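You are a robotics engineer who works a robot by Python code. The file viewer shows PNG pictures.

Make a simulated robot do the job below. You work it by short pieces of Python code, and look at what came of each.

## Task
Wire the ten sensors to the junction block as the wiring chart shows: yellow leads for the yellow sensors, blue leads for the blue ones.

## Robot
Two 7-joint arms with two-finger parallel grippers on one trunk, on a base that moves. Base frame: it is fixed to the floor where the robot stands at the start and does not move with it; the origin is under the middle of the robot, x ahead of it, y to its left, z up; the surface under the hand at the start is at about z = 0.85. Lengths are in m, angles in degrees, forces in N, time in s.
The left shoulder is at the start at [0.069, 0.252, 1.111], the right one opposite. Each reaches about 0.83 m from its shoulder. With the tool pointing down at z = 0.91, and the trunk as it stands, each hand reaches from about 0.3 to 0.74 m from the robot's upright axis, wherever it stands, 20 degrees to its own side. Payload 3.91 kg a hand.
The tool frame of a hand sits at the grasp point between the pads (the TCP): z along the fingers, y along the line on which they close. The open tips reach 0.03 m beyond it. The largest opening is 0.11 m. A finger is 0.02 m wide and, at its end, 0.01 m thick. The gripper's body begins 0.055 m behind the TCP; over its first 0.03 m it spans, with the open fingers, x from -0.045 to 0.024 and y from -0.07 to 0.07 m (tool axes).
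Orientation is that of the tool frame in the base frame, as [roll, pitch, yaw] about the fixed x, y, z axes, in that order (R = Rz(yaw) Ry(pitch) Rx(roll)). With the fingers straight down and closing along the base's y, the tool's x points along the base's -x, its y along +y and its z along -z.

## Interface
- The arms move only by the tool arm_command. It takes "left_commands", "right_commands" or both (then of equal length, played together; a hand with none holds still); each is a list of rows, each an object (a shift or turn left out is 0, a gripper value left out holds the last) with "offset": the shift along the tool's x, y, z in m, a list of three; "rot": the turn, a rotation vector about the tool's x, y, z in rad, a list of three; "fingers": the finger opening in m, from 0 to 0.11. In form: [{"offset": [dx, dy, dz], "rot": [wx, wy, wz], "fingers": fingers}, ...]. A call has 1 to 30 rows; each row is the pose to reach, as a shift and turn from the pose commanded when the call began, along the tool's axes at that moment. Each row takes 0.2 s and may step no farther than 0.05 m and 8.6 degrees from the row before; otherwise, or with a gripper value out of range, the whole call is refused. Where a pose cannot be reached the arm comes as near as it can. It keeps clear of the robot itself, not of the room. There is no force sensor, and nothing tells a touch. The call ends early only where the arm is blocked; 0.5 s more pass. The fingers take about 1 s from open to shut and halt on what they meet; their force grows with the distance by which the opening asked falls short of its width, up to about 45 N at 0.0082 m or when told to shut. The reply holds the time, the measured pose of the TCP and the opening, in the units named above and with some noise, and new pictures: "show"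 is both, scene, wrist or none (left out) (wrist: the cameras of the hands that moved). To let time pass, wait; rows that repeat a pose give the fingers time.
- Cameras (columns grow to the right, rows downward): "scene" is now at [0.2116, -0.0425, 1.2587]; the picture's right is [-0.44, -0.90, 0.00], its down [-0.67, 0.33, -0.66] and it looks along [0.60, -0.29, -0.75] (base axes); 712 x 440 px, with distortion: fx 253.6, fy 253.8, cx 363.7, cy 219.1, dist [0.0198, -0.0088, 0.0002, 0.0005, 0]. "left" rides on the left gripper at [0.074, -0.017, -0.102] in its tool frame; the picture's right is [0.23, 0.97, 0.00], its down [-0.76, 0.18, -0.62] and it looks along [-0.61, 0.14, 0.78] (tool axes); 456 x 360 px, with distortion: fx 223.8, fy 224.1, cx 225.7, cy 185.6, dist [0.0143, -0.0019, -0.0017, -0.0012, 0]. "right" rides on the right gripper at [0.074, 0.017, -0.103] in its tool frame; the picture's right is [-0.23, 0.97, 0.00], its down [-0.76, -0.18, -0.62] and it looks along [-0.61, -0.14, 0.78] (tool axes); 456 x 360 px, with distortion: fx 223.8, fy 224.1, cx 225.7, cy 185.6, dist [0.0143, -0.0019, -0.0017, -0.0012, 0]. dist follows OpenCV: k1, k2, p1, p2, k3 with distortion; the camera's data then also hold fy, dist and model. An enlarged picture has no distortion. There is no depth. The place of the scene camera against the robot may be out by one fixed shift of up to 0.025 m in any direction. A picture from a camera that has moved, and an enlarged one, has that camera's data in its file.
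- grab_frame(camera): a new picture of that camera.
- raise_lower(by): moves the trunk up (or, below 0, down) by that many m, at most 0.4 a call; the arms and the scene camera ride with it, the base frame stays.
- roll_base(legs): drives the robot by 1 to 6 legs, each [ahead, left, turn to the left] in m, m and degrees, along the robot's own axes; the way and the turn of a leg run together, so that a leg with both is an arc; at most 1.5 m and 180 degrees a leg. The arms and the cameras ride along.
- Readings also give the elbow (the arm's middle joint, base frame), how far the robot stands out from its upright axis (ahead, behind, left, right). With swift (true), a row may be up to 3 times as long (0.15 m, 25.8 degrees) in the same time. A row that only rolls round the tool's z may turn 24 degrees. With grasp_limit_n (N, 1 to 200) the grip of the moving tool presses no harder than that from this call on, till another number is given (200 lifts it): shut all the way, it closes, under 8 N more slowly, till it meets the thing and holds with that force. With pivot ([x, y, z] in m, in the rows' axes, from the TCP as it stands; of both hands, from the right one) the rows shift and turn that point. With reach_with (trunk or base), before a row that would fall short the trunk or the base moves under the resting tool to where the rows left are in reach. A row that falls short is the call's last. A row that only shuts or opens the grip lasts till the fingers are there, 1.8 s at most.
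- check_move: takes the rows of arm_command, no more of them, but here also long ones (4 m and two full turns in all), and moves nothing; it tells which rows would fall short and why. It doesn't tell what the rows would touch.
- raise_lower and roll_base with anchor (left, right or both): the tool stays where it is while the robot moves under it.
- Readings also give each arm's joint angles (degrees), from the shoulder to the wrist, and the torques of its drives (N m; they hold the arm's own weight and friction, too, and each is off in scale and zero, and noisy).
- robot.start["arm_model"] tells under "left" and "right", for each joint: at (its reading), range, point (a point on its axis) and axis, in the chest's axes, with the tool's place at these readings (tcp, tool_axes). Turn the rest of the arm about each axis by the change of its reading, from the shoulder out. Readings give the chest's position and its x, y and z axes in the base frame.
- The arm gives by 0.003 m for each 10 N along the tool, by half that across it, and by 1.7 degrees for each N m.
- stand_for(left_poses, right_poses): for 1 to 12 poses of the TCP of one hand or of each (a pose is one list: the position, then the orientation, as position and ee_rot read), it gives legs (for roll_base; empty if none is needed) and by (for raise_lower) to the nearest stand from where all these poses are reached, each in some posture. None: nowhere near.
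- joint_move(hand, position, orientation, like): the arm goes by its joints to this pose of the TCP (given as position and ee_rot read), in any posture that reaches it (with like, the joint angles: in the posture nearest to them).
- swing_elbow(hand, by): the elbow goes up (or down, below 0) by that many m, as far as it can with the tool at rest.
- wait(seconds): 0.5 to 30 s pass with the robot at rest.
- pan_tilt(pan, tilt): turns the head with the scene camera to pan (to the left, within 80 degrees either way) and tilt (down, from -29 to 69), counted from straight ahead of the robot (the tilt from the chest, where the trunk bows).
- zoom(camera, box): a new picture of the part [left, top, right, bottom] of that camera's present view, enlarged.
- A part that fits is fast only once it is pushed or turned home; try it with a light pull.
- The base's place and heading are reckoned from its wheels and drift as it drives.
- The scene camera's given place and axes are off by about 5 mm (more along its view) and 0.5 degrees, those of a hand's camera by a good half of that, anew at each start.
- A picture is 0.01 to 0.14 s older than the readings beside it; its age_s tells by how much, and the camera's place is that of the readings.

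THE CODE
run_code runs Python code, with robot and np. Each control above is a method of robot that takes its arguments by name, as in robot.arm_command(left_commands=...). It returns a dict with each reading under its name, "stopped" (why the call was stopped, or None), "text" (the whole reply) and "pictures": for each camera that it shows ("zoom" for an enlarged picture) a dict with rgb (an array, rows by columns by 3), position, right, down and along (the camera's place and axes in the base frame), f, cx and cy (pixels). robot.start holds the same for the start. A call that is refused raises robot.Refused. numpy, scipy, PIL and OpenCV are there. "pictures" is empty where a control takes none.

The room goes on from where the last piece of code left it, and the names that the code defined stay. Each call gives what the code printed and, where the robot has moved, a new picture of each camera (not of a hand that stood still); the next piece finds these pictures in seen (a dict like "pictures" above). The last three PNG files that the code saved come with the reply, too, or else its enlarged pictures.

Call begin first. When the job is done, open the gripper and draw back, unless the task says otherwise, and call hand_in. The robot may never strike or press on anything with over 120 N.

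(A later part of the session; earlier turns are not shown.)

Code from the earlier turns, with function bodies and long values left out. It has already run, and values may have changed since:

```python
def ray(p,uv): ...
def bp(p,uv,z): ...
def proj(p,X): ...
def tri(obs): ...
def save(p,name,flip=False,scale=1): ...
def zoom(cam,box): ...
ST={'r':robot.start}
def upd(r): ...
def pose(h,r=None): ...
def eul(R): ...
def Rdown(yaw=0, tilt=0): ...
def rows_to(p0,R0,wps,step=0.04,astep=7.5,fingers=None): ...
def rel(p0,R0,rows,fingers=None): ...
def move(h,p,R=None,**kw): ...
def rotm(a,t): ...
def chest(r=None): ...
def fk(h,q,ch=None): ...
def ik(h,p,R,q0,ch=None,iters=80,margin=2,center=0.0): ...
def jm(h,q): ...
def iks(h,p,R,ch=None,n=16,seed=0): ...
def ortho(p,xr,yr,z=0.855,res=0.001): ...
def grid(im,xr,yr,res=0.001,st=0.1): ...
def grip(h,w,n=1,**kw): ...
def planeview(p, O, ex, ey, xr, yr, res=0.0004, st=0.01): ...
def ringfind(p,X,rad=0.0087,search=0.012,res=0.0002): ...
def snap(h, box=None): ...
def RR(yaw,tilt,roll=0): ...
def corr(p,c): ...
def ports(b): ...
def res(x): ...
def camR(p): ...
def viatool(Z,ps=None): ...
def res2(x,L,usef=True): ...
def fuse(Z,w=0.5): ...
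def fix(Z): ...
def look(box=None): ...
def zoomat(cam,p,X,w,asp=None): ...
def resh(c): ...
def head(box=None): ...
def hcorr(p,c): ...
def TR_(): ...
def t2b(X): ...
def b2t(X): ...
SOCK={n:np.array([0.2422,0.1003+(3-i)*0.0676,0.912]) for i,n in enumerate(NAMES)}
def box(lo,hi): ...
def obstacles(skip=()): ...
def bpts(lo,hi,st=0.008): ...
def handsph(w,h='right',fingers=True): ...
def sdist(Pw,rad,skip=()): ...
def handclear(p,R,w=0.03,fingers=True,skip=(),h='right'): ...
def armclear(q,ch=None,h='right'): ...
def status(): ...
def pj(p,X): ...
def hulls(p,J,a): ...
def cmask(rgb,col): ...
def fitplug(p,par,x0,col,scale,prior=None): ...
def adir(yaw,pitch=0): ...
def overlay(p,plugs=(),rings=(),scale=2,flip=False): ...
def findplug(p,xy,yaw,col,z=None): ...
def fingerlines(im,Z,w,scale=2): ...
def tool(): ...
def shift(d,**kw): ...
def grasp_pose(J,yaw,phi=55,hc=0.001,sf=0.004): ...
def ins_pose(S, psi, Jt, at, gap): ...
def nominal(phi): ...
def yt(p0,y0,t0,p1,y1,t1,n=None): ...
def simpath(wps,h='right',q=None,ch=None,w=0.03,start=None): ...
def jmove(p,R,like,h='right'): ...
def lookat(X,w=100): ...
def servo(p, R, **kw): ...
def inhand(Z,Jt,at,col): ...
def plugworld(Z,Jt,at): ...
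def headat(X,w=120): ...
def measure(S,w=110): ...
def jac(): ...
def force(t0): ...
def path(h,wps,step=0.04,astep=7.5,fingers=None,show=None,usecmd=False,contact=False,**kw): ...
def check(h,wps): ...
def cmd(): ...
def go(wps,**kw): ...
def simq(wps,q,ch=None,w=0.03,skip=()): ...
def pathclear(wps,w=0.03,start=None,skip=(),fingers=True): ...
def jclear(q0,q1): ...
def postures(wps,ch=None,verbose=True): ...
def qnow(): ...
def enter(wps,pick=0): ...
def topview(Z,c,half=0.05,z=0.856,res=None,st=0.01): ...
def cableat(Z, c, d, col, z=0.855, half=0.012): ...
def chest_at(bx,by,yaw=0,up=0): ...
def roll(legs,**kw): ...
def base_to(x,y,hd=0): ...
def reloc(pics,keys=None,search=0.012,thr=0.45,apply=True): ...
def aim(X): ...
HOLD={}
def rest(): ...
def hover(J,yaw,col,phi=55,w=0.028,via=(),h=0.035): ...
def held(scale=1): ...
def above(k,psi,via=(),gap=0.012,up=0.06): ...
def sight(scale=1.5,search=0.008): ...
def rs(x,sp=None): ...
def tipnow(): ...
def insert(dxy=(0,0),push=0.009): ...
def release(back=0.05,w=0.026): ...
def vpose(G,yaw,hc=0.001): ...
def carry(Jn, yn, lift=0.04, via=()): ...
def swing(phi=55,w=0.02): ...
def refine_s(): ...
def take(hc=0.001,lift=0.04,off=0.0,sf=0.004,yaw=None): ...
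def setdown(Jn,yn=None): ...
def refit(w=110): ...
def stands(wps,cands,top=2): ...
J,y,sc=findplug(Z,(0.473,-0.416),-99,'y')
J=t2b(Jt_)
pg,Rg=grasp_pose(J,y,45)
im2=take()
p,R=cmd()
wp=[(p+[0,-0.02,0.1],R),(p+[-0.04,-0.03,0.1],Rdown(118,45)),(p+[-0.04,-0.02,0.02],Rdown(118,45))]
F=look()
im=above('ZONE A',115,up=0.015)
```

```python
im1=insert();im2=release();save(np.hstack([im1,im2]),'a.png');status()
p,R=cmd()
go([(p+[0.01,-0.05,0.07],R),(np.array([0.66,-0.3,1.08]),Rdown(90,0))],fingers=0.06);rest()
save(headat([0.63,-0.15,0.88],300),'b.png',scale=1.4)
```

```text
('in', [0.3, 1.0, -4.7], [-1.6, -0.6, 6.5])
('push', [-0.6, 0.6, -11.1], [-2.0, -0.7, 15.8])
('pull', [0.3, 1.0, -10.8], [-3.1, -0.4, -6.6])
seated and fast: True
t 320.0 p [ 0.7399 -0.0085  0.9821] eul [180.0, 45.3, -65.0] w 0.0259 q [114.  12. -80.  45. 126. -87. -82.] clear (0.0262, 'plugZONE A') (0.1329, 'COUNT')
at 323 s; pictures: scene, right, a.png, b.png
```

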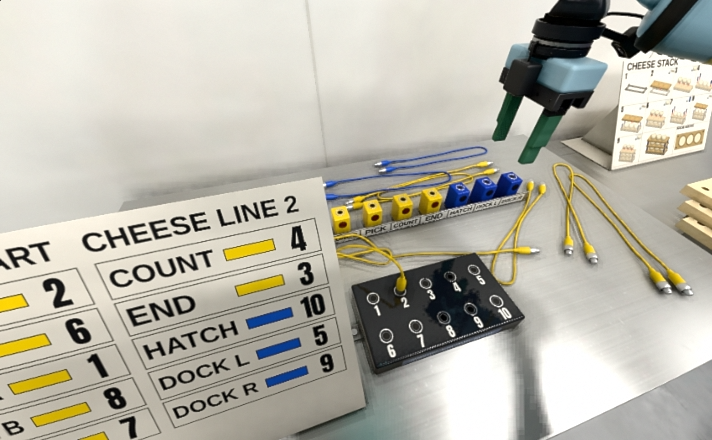

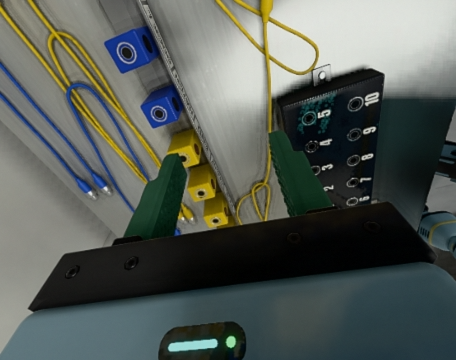

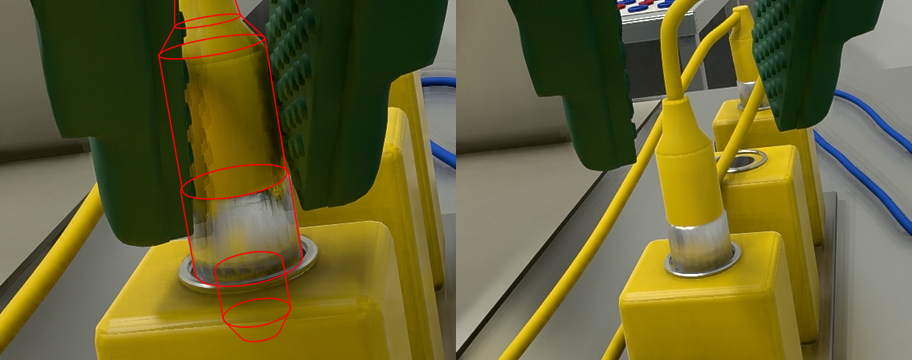

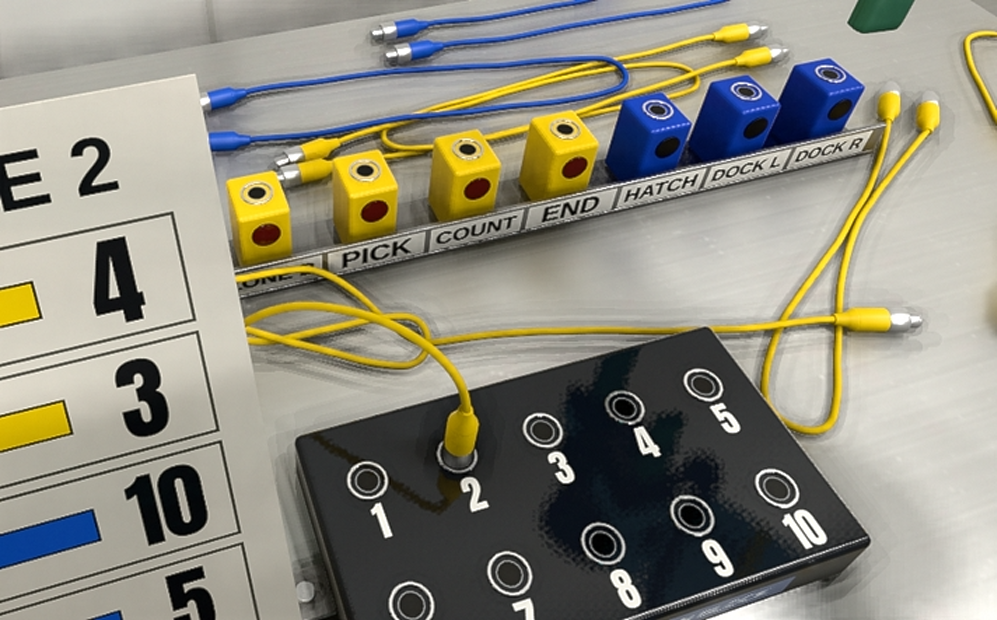

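```python
Z=look([150,0,390,190]);Zh=headat([0.605,-0.38,0.857],110)
J,y,sc=findplug(Zh,(0.603,-0.383),-103,'y');print(J,y,sc);Jt_=b2t(J)
pg,Rg=grasp_pose(J,y,45);print(handclear(pg,Rg,0.026,skip=('table',)))
for psi in (25,35,45):
    pi,Ri=ins_pose(t2b(SOCK[1]),psi,*nominal(45),-0.0106);print(psi,handclear(pi,Ri,0.024,skip=('block',)))
pi,Ri=ins_pose(t2b(SOCK[1]),35,*nominal(45),0)
w=[(pg+[0,0,0.09],Rg),(pg,Rg),(pg+[0,0,0.08],Rg)]+yt(pg+[0,0,0.08],y+180,-45,pi+[0,0,0.08],35,45)+[(pi,Ri)]
stands(w,[(0.0,0.1),(0.04,0.12),(0.04,0.2)],top=1)
```

```text
[ 0.5927 -0.3783  0.8575] -101.55337011100377 0.55
(0.0207, 'block')
25 (0.0055, 'chart')
35 (0.0047, 'plug2')
45 (-0.0002, 'plug2')
(0.0, 0.1) [([133, 38, -118, 70, 73, -105, -52], [114, 57, -93, 125, 53, -51, 46], 0.0, [37, 59, 29, 18, 65, 9, 120], 0.084, 19)]
(0.04, 0.12) [([136, 46, -119, 82, 72, -107, -48], [114, 64, -94, 134, 51, -51, 48], 0.0, [35, 67, 28, 10, 65, 8, 124], 0.084, 18)]
(0.04, 0.2) [([131, 53, -112, 75, 62, -105, -60], [112, 77, -92, 131, 63, -43, 29], 0.0, [39, 69, 35, 12, 65, 9, 112], 0.084, 19)]
at 323 s; pictures: 620_zoom.png, 622_zoom.png
```

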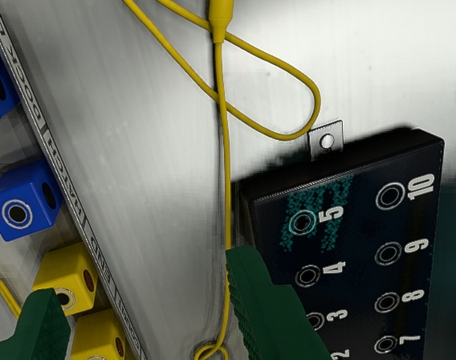

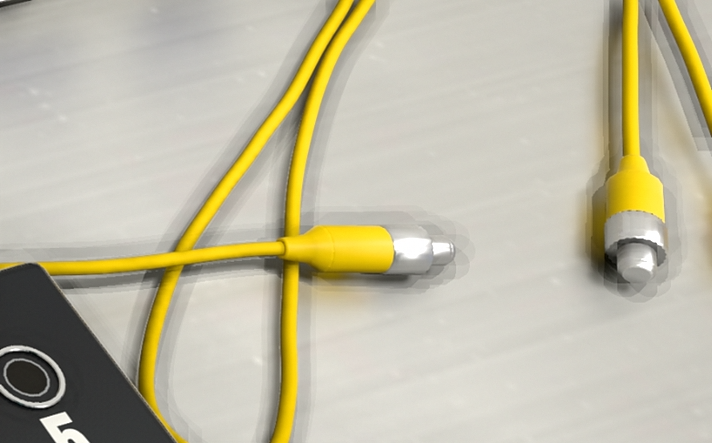

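```python
def stand(x,y,look_at,hd=0):
    base_to(x,y,hd);aim(look_at);reloc([headat(t2b([0.14,-0.06,0.9]),300)])
stand(0.0,0.1,[0.58,-0.2,0.87])
J=t2b(Jt_)
im=hover(J,y,'y',phi=45,w=0.026)
im2=take();save(np.hstack([im,im2]),'a.png');status()
```

```text
base [-0.0019, 0.099, 0.2] [0.592, 0.296, 0.545, 0.56]
reloc ['PICK', 'COUNT', 'END', 'HATCH', 'DOCK L', 1, 3, 4, 5, 6, 7, 8, 9, 10] shift [ 0.7 -0.2] turn 0.03 rms 0.25
{'q': array([ 121.,   35., -118.,   64.,   70.,  -97.,  -48.]), 'err': 0.0, 'M': array([ 30.,  58.,  28.,  57.,  67.,  11., 120.]), 'arm': (0.084, 'block')} (0.036, 'table') (0.0207, 'block')
plug [ 0.5922 -0.3793  0.8575] -101.6 0.54
pre-grip [ 1.6 -0.4 33.3] [0.707 0.017 0.707] 0.53 dz 0.6
width 0.0133
ds -0.3 finger corner at s 3.9
t 333.2 p [ 0.5965 -0.3548  0.9204] eul [179.6, -44.9, -101.4] w 0.0133 q [ 125.   36. -117.   66.   70. -101.  -50.] clear (0.042, 'table') (0.1177, 'END')
at 333 s; pictures: scene, right, left, a.png
```

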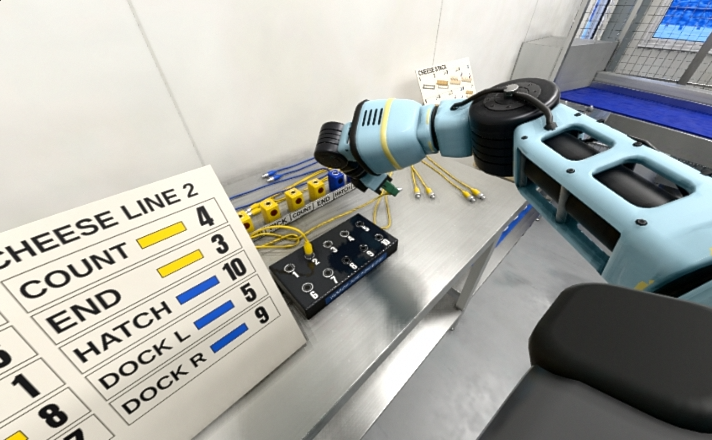

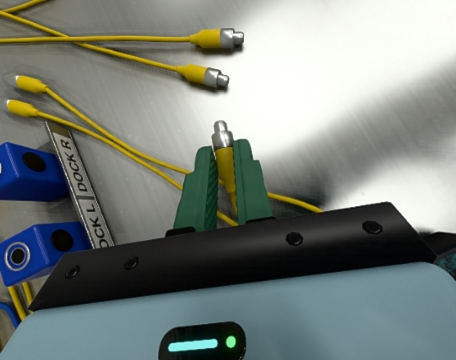

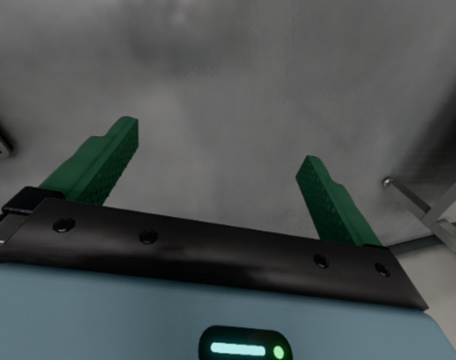

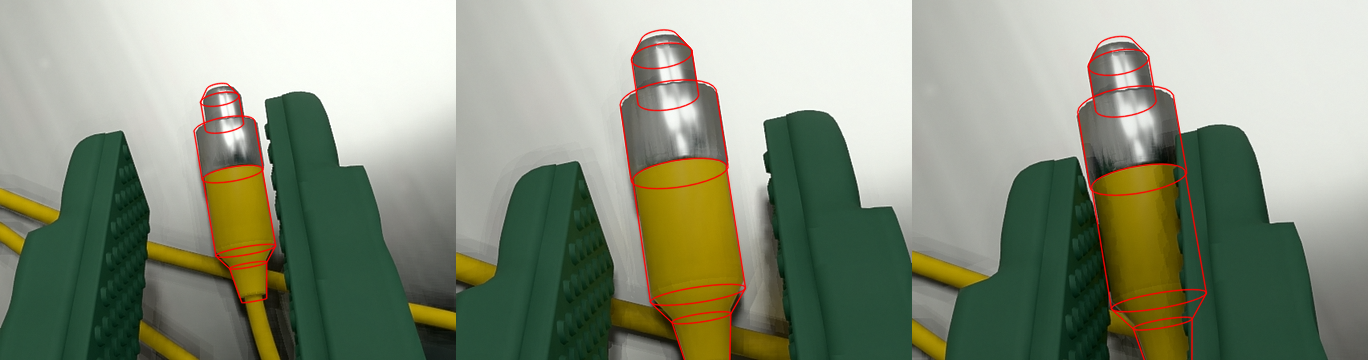

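```python
p,R=cmd()
via=yt(p,78.4,-45,[0.62,-0.28,1.0],70,10)+[(np.array([0.62,-0.15,1.03]),Rdown(45,40)),(np.array([0.6,-0.09,1.03]),Rdown(35,45))]
im=above(1,31,via=via,up=0.05);save(im,'a.png')
```

```text
{'q': array([107.,  55., -91., 125.,  45., -53.,  52.]), 'err': 0.0, 'M': array([ 42.,  61.,  34.,  17.,  61.,  15., 120.]), 'arm': (0.1023, 'chart')} (0.0144, 'plug2') (0.0051, 'plug2')
t 339.4 p [ 0.5221 -0.0612  0.9442] eul [179.9, 45.2, -148.8] w 0.0133 q [116.  55. -96. 126.  50. -52.  53.] clear (0.014, 'plug2') (0.1152, 'chart')
ring [-2.2 -1.   0. ] 0.76 tip-ring mm [ 2.1  0.8 11.3] tilt [0.1 0.2]
at 339 s; pictures: scene, right, a.png
```

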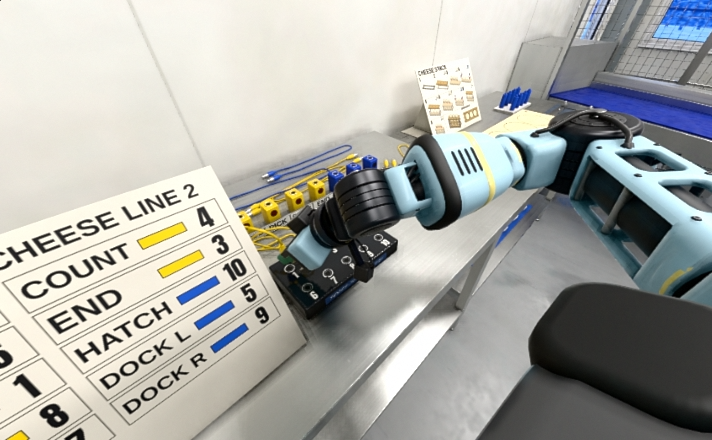

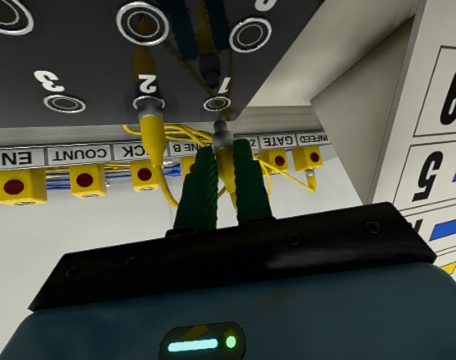

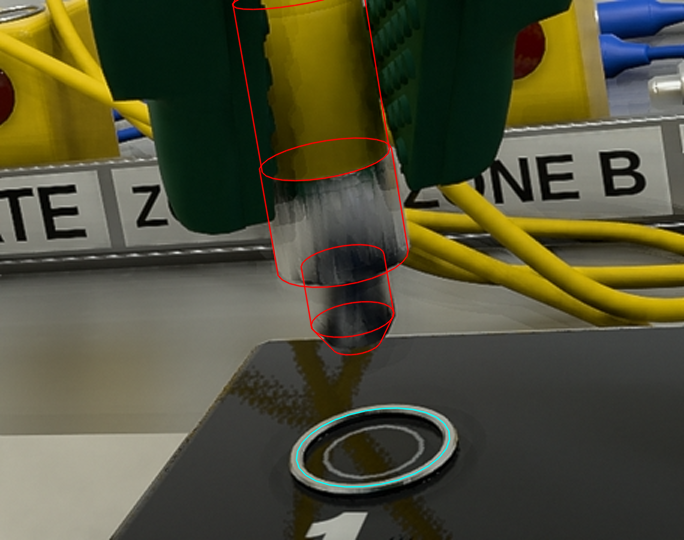

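```python
im1=insert(dxy=(0.0008,0.0004));im2=release(w=0.024);status()
p,R=cmd()
go([(p+[-0.02,-0.04,0.05],R),(np.array([0.6,-0.42,1.08]),Rdown(90,10))],fingers=0.06);rest()
save(np.hstack([im1,im2]),'a.png');save(headat([0.6,-0.12,0.88],260),'b.png',scale=1.2)
```

```text
('in', [1.0, 0.8, -4.3], [0.6, 2.3, 5.8])
('push', [1.7, -0.1, -10.8], [1.6, 0.4, 15.6])
('pull', [1.7, 0.5, -11.1], [-0.5, 0.5, -8.7])
seated and fast: True
t 348.1 p [ 0.4907 -0.0803  0.9558] eul [-179.8, 45.0, -148.9] w 0.0239 q [118.  61. -96. 133.  50. -54.  54.] clear (0.0172, 'plug2') (0.1483, 'chart')
at 351 s; pictures: scene, right, a.png, b.png
```

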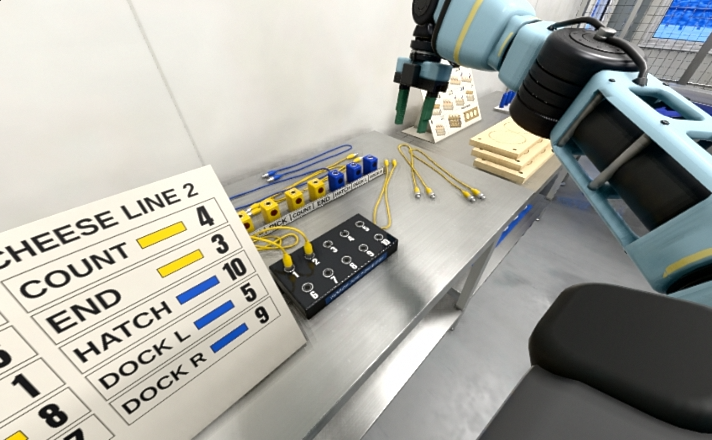

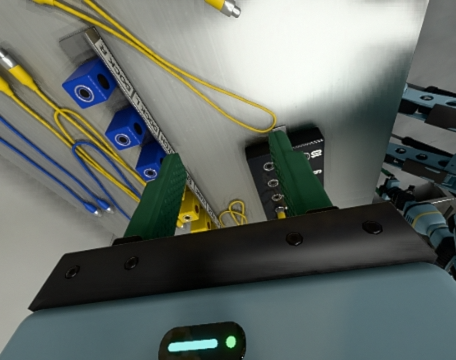

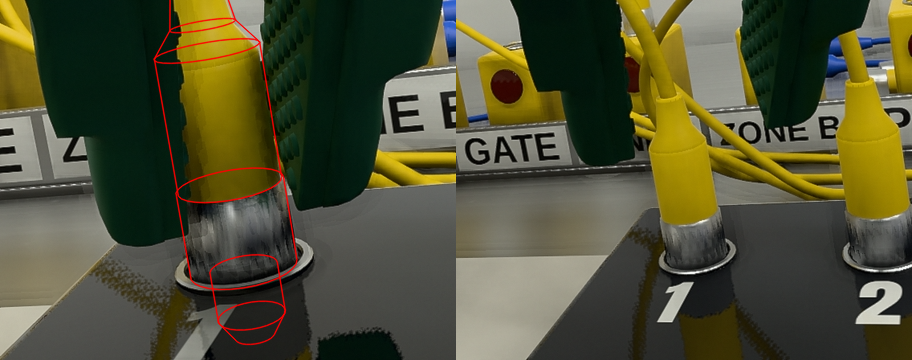

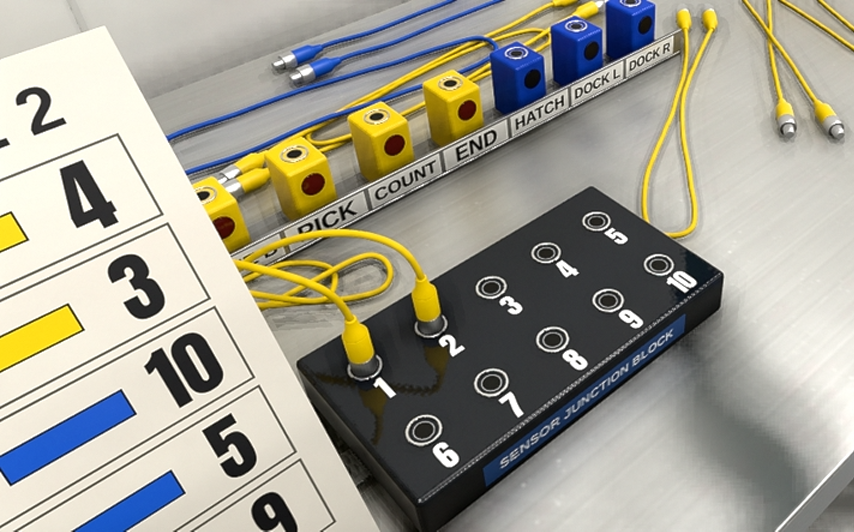

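```python
stand(0.1,-0.1,[0.62,-0.4,0.87])
go([(np.array([0.70,-0.56,1.06]),Rdown(130,-15))],fingers=0.1);rest();status()
Z=look([60,0,400,230]);save(topview(Z,(0.72,-0.54),0.15,st=0.05,res=0.0004),'a.png')
Zh=headat([0.66,-0.53,0.857],260);save(topview(Zh,(0.66,-0.52),0.24,st=0.05,res=0.0006),'b.png')
```

```text
base [0.0978, -0.0981, -0.3] [0.659, 0.296, 0.545, 0.64]
reloc ['ZONE B', 'PICK', 'COUNT', 'END', 'HATCH', 'DOCK L', 3, 4, 5, 9, 10] shift [-2.2  0.7] turn 0.06 rms 0.19
t 358.2 p [ 0.7006 -0.5612  1.0595] eul [179.9, -15.0, -49.8] w 0.0999 q [ 138.   53. -100.   74.   86.  -93. -112.] clear (0.1359, 'DOCK R') (0.2303, 'cheese')
at 358 s; pictures: scene, right, left, a.png, b.png
```

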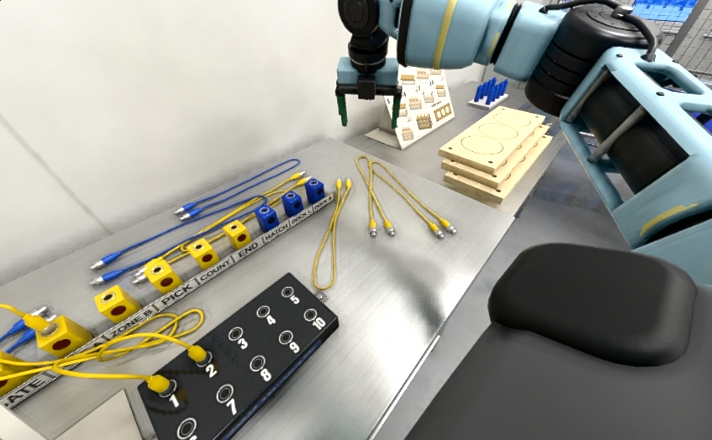

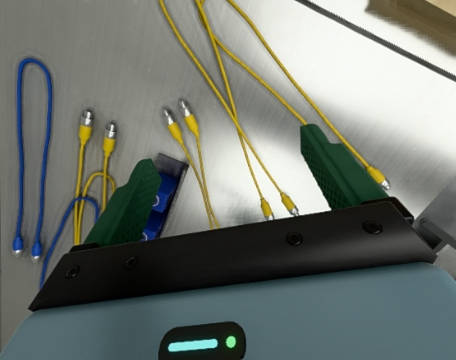

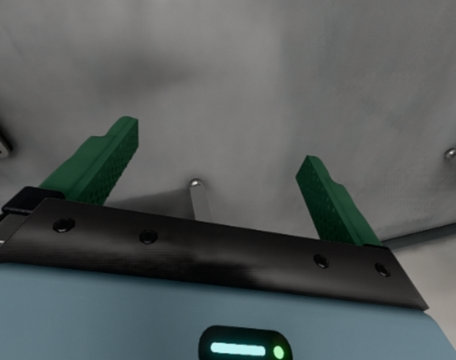

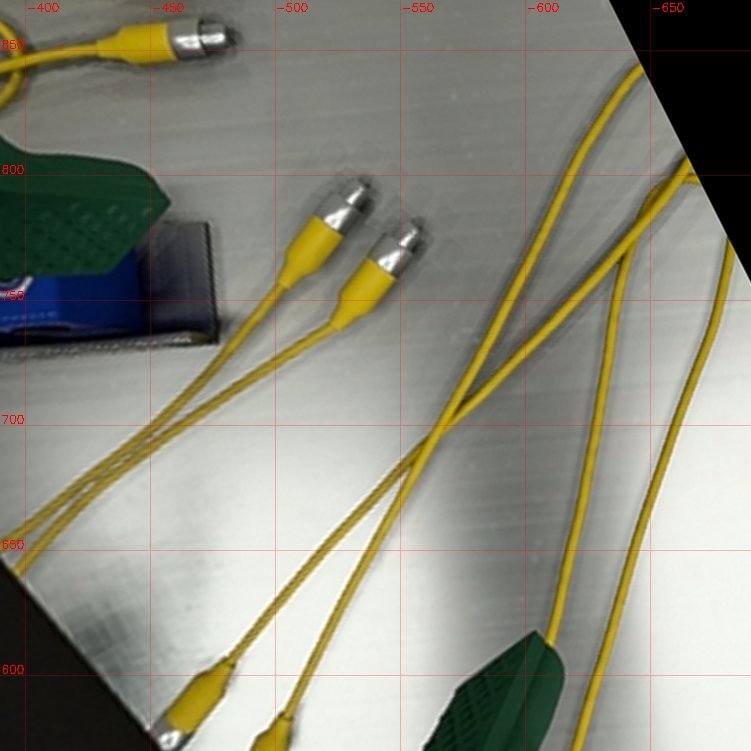

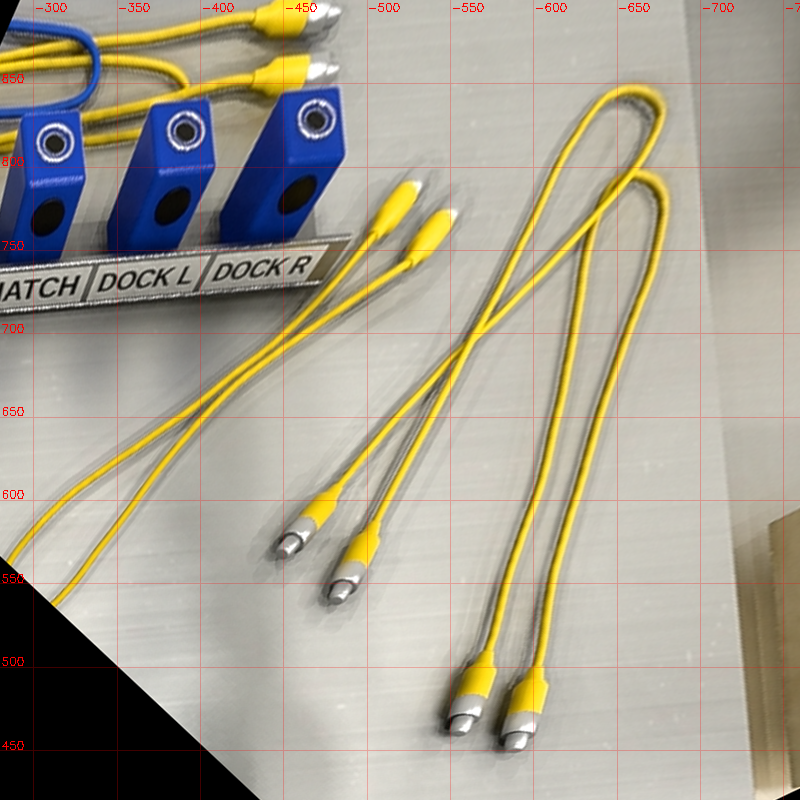

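```python
fa=findplug(Z,(0.763,-0.543),-42,'y');fb=findplug(Z,(0.779,-0.521),-37,'y');print(fa,fb)
for phi in (30,35,40,45,55):
    print(phi,handclear(*grasp_pose(fa[0],fa[1],phi),0.02,skip=('table',)),handclear(*grasp_pose(fb[0],fb[1],phi),0.02,skip=('table',)),
      [handclear(*ins_pose(t2b(SOCK[6]),psi,*nominal(phi),-0.0106),0.024,skip=('block',)) for psi in (45,60)],
      [handclear(*ins_pose(t2b(SOCK['GATE']),psi,*nominal(phi),-0.0106),0.024,skip=('GATE',)) for psi in (95,115,130)])
```

```text
(array([ 0.7628, -0.5433,  0.8575]), -39.52073253246587, np.float64(0.47)) (array([ 0.7797, -0.522 ,  0.8575]), -38.14318144024055, np.float64(0.51))
30 (0.007, 'DOCK R') (0.0046, 'DOCK R') [(0.0336, 'table'), (0.0313, 'plug1')] [(0.0017, 'ZONE B'), (0.0, 'plugZONE A'), (0.0022, 'plugZONE A')]
35 (0.0019, 'DOCK R') (-0.0004, 'DOCK R') [(0.0344, 'plug1'), (0.0313, 'plug1')] [(0.0071, 'plugZONE A'), (0.003, 'plugZONE A'), (0.0029, 'plugZONE A')]
40 (-0.0009, 'DOCK R') (-0.0059, 'DOCK R') [(0.0344, 'plug1'), (0.0313, 'plug1')] [(0.0099, 'plugZONE A'), (0.0048, 'plugZONE A'), (0.0044, 'plugZONE A')]
45 (-0.0034, 'DOCK R') (-0.0118, 'DOCK R') [(0.0344, 'plug1'), (0.0313, 'plug1')] [(0.0145, 'plugZONE A'), (0.0084, 'plugZONE A'), (0.0078, 'plugZONE A')]
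55 (-0.002, 'DOCK R') (-0.0146, 'DOCK R') [(0.0341, 'chart'), (0.0313, 'plug1')] [(0.022, 'plugZONE A'), (0.0167, 'plugZONE A'), (0.0155, 'plugZONE A')]
at 358 s; pictures: none, as the robot has not moved
```

```python
def pinch(xy,yaw,col,w=0.018,via=(),z=0.852,half=0.012,hc=0.0003,multi=False,R=None,force_n=15):
    # yaw: the hand's heading (along the cable)
    R=Rdown(yaw,0) if R is None else R;G=np.array([xy[0],xy[1],z-0.002+hc]);low=min((R@np.array([sx*0.01,sy*(w/2+0.008),0]))[2] for sx in(1,-1) for sy in(1,-1))
    def P(G): return G-0.03*R[:,2]-[0,0,low]
    wp=list(via)+[(P(G)+[0,0,0.1],R),(P(G)+[0,0,0.04],R)]
    s=simq(wp+[(P(G),R)],qnow());c=pathclear(wp,0.05);c2=handclear(P(G),R,w,skip=('table',));print(s,c,c2)
    if c[0]<0.003 or s['arm'][0]<0.02 or c2[0]<0.001: raise RuntimeError('too near')
    go(wp,fingers=0.05);rest();Z=lookat(G,150);d=R[:,1]*[1,1,0];d/=np.linalg.norm(d)
    cs=cableat(Z,G,d,col,z=z,half=half);print(cs)
    if not cs: save(Z,'a.png');raise RuntimeError('no cable')
    C=np.mean([c[0] for c in cs],0) if multi else min(cs,key=lambda c:np.linalg.norm(c[0][:2]-G[:2]))[0]
    G[:2]=C[:2];grip('right',w);pf,_=tool();servo(np.r_[P(G)[:2],pf[2]],R);servo(P(G),R,step=0.012)
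    r=grip('right',0.0,grasp_limit_n=force_n);print('width',r['right_grip_width']);return Z
Z=pinch((0.548,-0.322),140,'y')
p,R=cmd()
go([(p+[0,0,0.012],R),(p+[-0.11,0.012,0.012],R),(p+[-0.11,0.012,0.001],R)],step=0.02);grip('right',0.02);shift([0,0,0.06],step=0.02)
go([(np.array([0.66,-0.48,1.0]),Rdown(135,-20))],fingers=0.1);rest();status()
Z=look([100,0,380,220]);save(topview(Z,(0.68,-0.47),0.08,st=0.02),'a.png')
```

```text
{'q': array([ 119.,   50., -101.,  116.,   86.,  -81.,  -74.]), 'err': 0.0, 'M': array([33., 73., 46., 27., 66., 20., 65.]), 'arm': (0.1447, 'block')} (0.0314, 'block') (0.0389, 'block')
[(array([ 0.5481, -0.3218,  0.852 ]), np.float64(4.2))]
width 0.0032
t 371.4 p [ 0.6602 -0.4803  0.9986] eul [179.8, -19.7, -45.0] w 0.1001 q [ 135.   57. -103.   99.   79.  -89.  -94.] clear (0.0628, 'DOCK R') (0.2077, 'cheese')
at 371 s; pictures: scene, right, a.png
```

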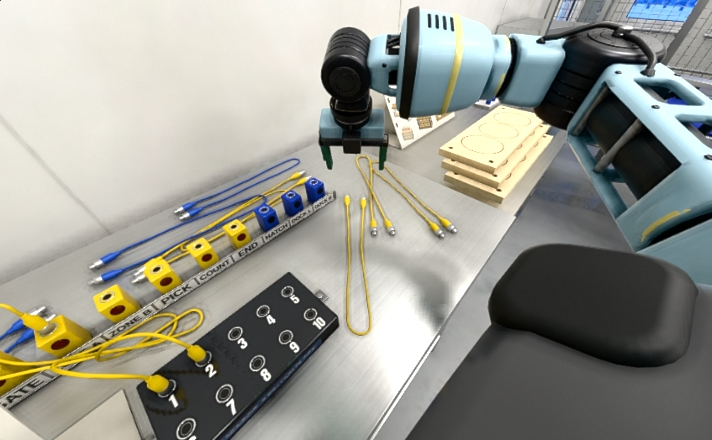

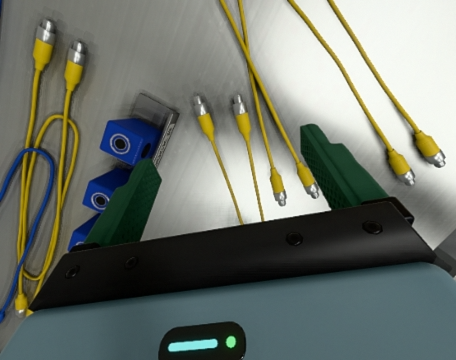

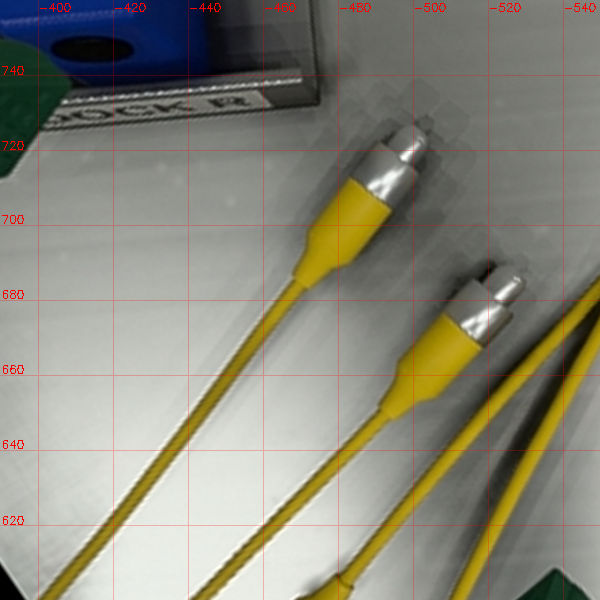

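```python
fa=findplug(Z,(0.708,-0.488),-36,'y');fb=findplug(Z,(0.672,-0.513),-40,'y');print(fa,fb);Jb_t=b2t(fb[0]);yb=fb[1]
im=hover(fa[0],fa[1],'y',phi=50,w=0.026)
im2=take();save(np.hstack([im,im2]),'a.png');status()
```

```text
(array([ 0.7081, -0.4891,  0.8575]), -38.460338700561444, np.float64(0.5)) (array([ 0.6724, -0.5137,  0.8575]), -42.60359320568898, np.float64(0.47))
{'q': array([ 115.,   54., -107.,  107.,   31.,  -81.,  -74.]), 'err': 0.0, 'M': array([37., 77., 40., 33., 93., 28., 81.]), 'arm': (0.1001, 'table')} (0.0164, 'label') (0.0041, 'label')
plug [ 0.7075 -0.4889  0.8575] -37.7 0.57
pre-grip [ 0.2  0.4 33. ] [0.644 0.007 0.765] 0.56 dz 0.7
width 0.0133
ds -0.2 finger corner at s 4.2
t 378.0 p [ 0.6869 -0.4742  0.918 ] eul [-179.9, -49.9, -37.9] w 0.0133 q [ 125.   54. -113.  109.   37.  -80.  -74.] clear (0.0241, 'label') (0.141, 'table')
at 378 s; pictures: scene, right, a.png
```

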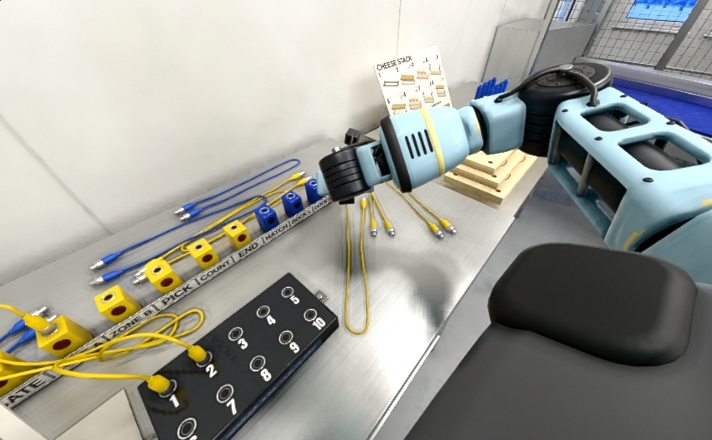

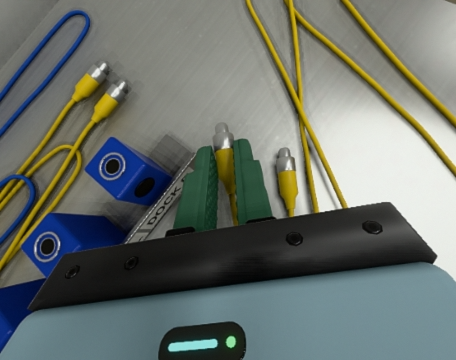

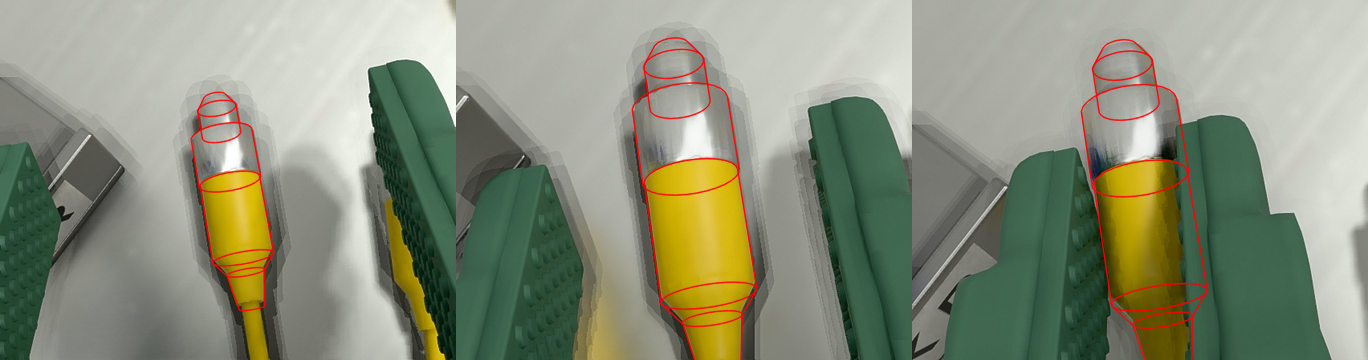

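```python
_hover=hover
def hover(J,yaw,col,phi=55,w=0.028,via=(),h=0.035):
    pg,Rg=grasp_pose(J,yaw,phi);wp=list(via)+[(pg+[0,0,0.09],Rg),(pg+[0,0,h],Rg)]
    s=simq(wp+[(pg,Rg)],qnow());c=pathclear(wp,max(w,ST['r']['right_grip_width']) if False else w);c2=handclear(pg,Rg,w,skip=('table',));print(s,c,c2)
    if c[0]<0.004 or s['arm'][0]<0.02: raise RuntimeError('too near')
    t=check('right',wp+[(pg,Rg)])
    if not t.startswith('every'): raise RuntimeError(t)
    go(wp[:-1],fingers=w,grasp_limit_n=200)
    if abs(ST['r']['right_grip_width']-w)>0.001: grip('right',w)
    go(wp[-1:]);rest()
    Z=lookat(J,130);J1,y1,sc=findplug(Z,J,yaw,col,z=J[2]);print('plug',J1,round(y1,1),sc,'w',ST['r']['right_grip_width'])
    HOLD.update(J=J1,yaw=y1,col=col,phi=phi,w=w,Zh=Z)
    return overlay(Z,[(J1,adir(y1))],scale=1)
p,R=cmd()
wp=[(p+[-0.02,0,0.05],R)]+yt(p+[-0.02,0,0.05],142,-50,[0.6,-0.33,1.02],60,38)
print(simq(wp,qnow()),pathclear(wp,0.014));go(wp)
stand(-0.04,-0.02,[0.52,-0.2,0.88]);status()
im=above(6,55);save(im,'a.png')
```

```text
{'q': array([119.,  67., -83., 116., 101., -60., -12.]), 'err': 0.0, 'M': array([42., 72., 37., 28., 58., 17., 93.]), 'arm': (0.1662, 'table')} (0.0373, 'DOCK R')
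base [-0.0443, -0.0247, 0.3] [0.544, 0.296, 0.545, 0.616]
reloc ['ZONE B', 'PICK', 'COUNT', 'END', 'HATCH', 'DOCK L', 'DOCK R', 3, 4, 5, 6, 7, 8, 9, 10] shift [0.8 1.6] turn 0.03 rms 0.38
t 386.3 p [ 0.4609 -0.2521  1.0196] eul [179.9, 38.2, -119.8] w 0.0133 q [120.  67. -84. 116. 102. -59. -12.] clear (0.1038, 'block') (0.2408, 'table')
{'q': array([109.,  40., -91., 116.,  63., -50.,  28.]), 'err': 0.0, 'M': array([ 50.,  63.,  56.,  25.,  67.,  58., 144.]), 'arm': (0.1327, 'block')} (0.0306, 'block') (0.0325, 'plug1')
t 390.6 p [ 0.4671 -0.0707  0.9469] eul [179.5, 40.0, -124.9] w 0.0133 q [115.  40. -92. 117.  69. -51.  28.] clear (0.0314, 'block') (0.1577, 'chart')
ring [-0.4 -0.7  0. ] 0.79 tip-ring mm [-0.4  0.7 12.4] tilt [-0.3  0.2]
at 391 s; pictures: scene, right, left, a.png
```

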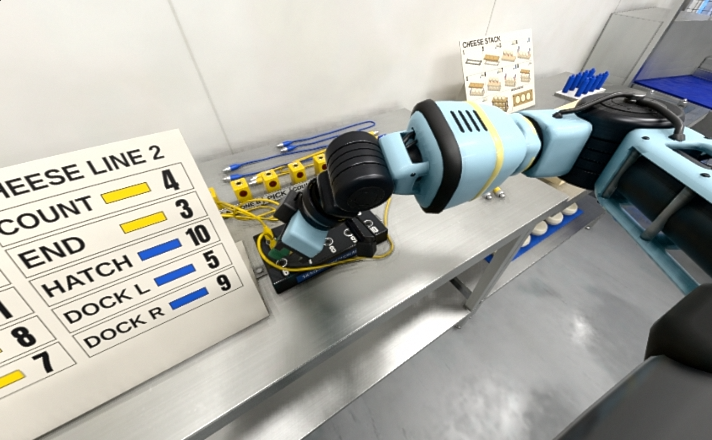

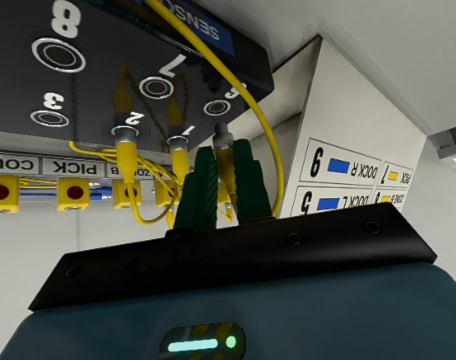

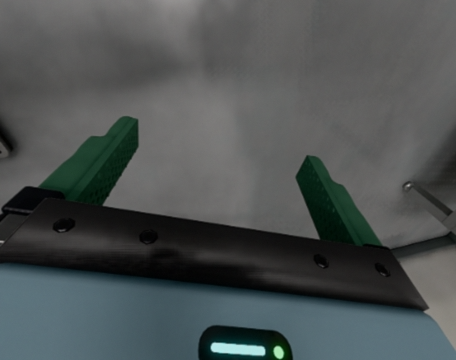

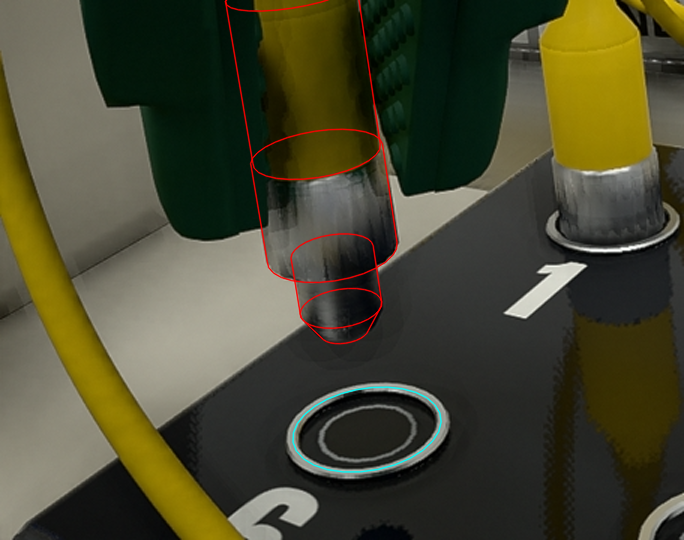

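```python
im1=insert();im2=release(w=0.024);status()
p,R=cmd()
go([(p+[-0.01,-0.03,0.07],R),(np.array([0.52,-0.36,1.08]),Rdown(100,0))],fingers=0.06);rest()
save(np.hstack([im1,im2]),'a.png')
stand(0.08,-0.1,[0.6,-0.35,0.87])
Zh=headat([0.67,-0.5,0.857],130);save(topview(Zh,(0.66,-0.5),0.07,st=0.02),'b.png')
```

```text
('in', [0.2, 0.8, -4.5], [-0.9, 1.1, 6.0])
('push', [0.5, 0.5, -11.0], [-0.6, 0.5, 16.8])
('pull', [0.8, 0.6, -11.5], [1.3, 3.2, -5.6])
seated and fast: True
t 399.7 p [ 0.4498 -0.0977  0.9604] eul [179.7, 39.8, -125.2] w 0.0246 q [116.  46. -91. 122.  71. -52.  28.] clear (0.0247, 'plug6') (0.1838, 'block')
base [0.083, -0.0956, 0.2] [0.622, 0.295, 0.545, 0.549]
reloc ['ZONE B', 'PICK', 'COUNT', 'END', 'HATCH', 'DOCK L', 'DOCK R', 3, 4, 5, 8, 9, 10] shift [-1.  -0.2] turn -0.02 rms 0.25
at 407 s; pictures: scene, right, left, a.png, b.png
```

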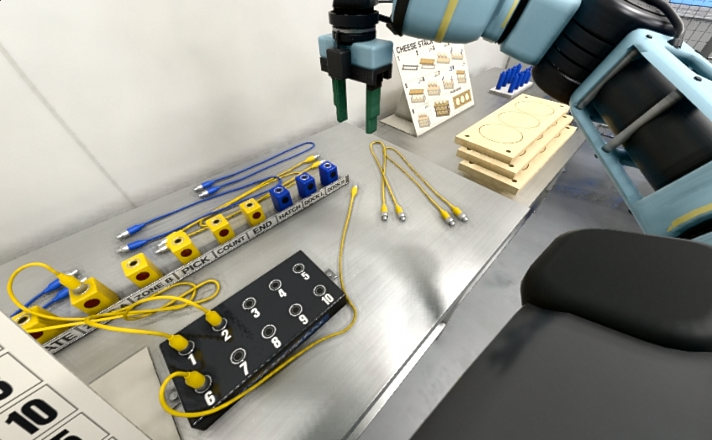

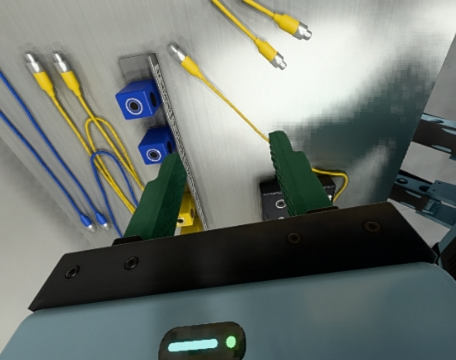

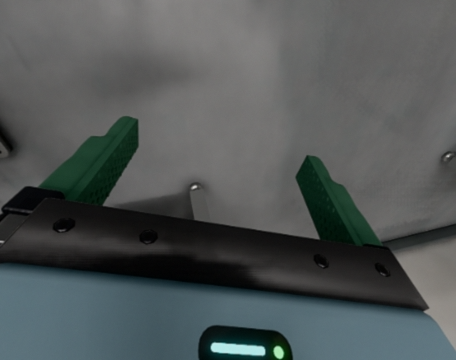

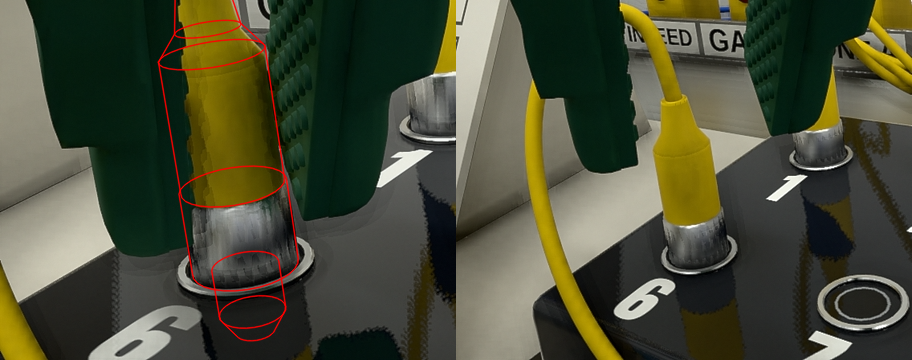

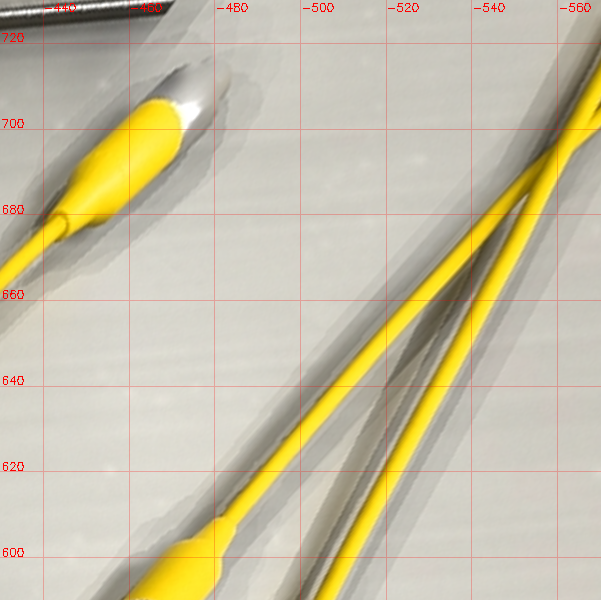

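```python
Z=lookat([0.697,-0.464,0.857],120);J,y,sc=findplug(Z,(0.697,-0.465),-45,'y');print(J,y,sc)
for phi in (45,50,55): print(phi,handclear(*grasp_pose(J,y,phi),0.022,skip=('table',)))
```

```text
[ 0.6958 -0.464   0.8575] -46.8438141737767 0.7
45 (0.0125, 'label')
50 (0.0125, 'label')
55 (0.0125, 'label')
at 407 s; pictures: 790_zoom.png
```

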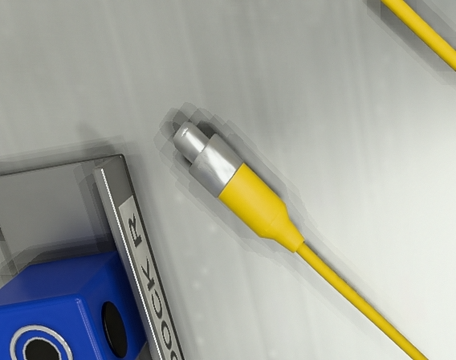

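```python
im=hover(J,y,'y',phi=55,w=0.024)
im2=take();save(np.hstack([im,im2]),'a.png');status()
p,R=cmd()
wp=[(p+[-0.03,0.02,0.06],R)]+yt(p+[-0.03,0.02,0.06],y+180,-55,[0.62,-0.27,1.2],105,33)
print(simq(wp,qnow()),pathclear(wp,0.014));go(wp)
stand(0.16,0.05,[0.65,-0.08,0.92]);status()
```

```text
{'q': array([ 117.,   45., -113.,  104.,   32.,  -90.,  -62.]), 'err': 0.0, 'M': array([ 35.,  68.,  34.,  36.,  71.,  14., 103.]), 'arm': (0.0749, 'block')} (0.0217, 'label') (0.0117, 'label')
plug [ 0.6955 -0.4655  0.8575] -46.8 0.58 w 0.0243
pre-grip [ 0.1 -0.3 32.3] [ 0.575 -0.004  0.818] 0.58 dz -0.4
width 0.0132
ds -0.2 finger corner at s 4.1
t 414.1 p [ 0.677  -0.4463  0.9169] eul [179.9, -54.9, -46.7] w 0.0132 q [ 124.   45. -115.  106.   37.  -91.  -63.] clear (0.0282, 'DOCK R') (0.108, 'block')
{'q': array([139.,  37., -82.,  73., 131., -98., -57.]), 'err': 0.0, 'M': array([ 29.,  60.,  35.,  29.,  33.,  12., 103.]), 'arm': (0.1308, 'block')} (0.0341, 'DOCK R')
base [0.164, 0.0463, 0.0] [0.62, 0.296, 0.545, 0.501]
reloc ['ZONE B', 'PICK', 'COUNT', 'HATCH', 'DOCK L', 'DOCK R', 3, 4, 5, 8, 9, 10] shift [0.7 0.1] turn -0.03 rms 0.37
t 422.3 p [ 0.6954 -0.1254  1.2011] eul [-179.8, 33.0, -74.8] w 0.0132 q [ 136.   36.  -76.   73.  128. -100.  -55.] clear (0.1667, 'chart') (0.2212, 'table')
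at 422 s; pictures: scene, right, left, a.png
```

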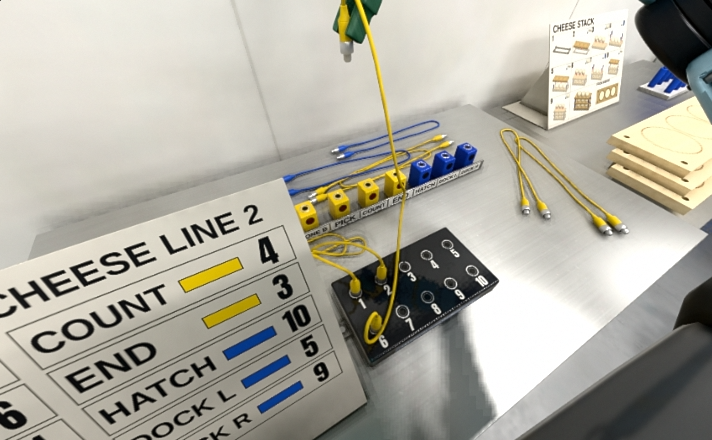

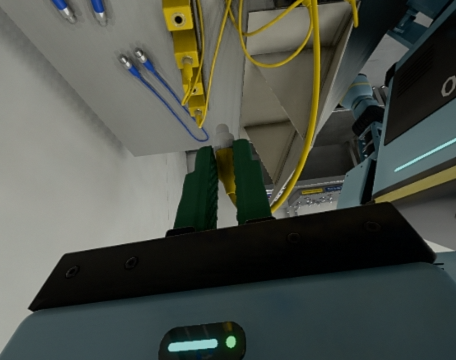

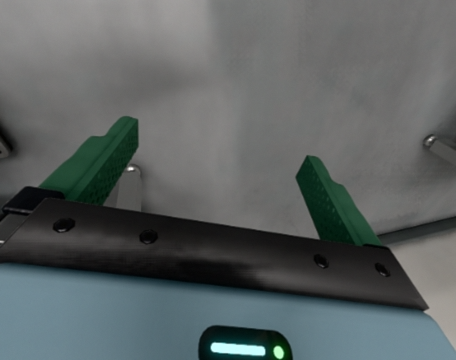

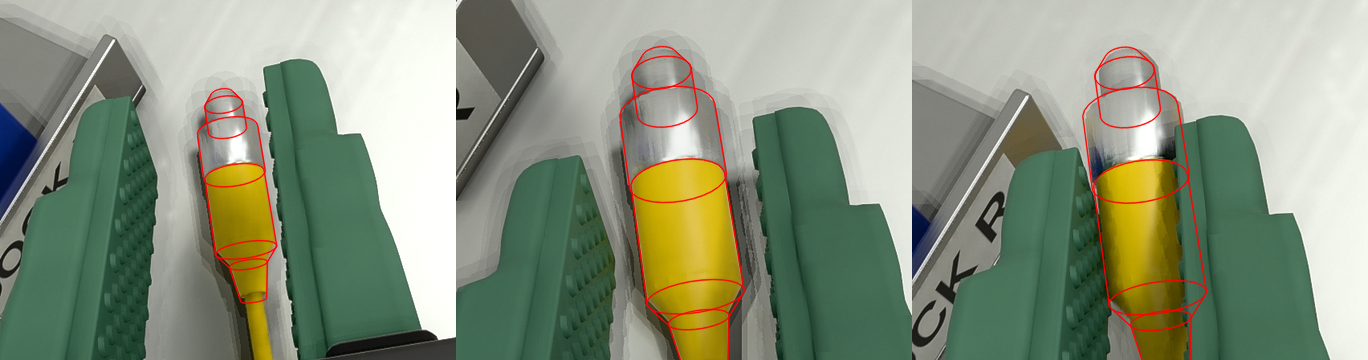

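```python
wp=[(np.array([0.76,-0.02,1.16]),Rdown(110,35)),(np.array([0.76,0.08,1.08]),Rdown(118,35))]
print(simq(wp,qnow()),pathclear(wp,0.014));go(wp,step=0.03);rest();status()
Z=lookat(t2b(SOCK['GATE'])+[0,0,0.02],200);save(overlay(Z,[],[t2b(SOCK['GATE'])],flip=True,scale=1.6),'a.png')
```

```text
{'q': array([125.,   1., -78.,  38., 119., -95., -75.]), 'err': 0.0, 'M': array([36., 24., 69., 36., 37., 16., 97.]), 'arm': (0.1009, 'chart')} (0.0995, 'plugZONE A')
t 425.5 p [0.7589 0.0807 1.0794] eul [-179.7, 34.9, -61.8] w 0.0133 q [125.   1. -79.  40. 120. -94. -74.] clear (0.099, 'plugZONE A') (0.1027, 'chart')
at 425 s; pictures: scene, right, a.png
```

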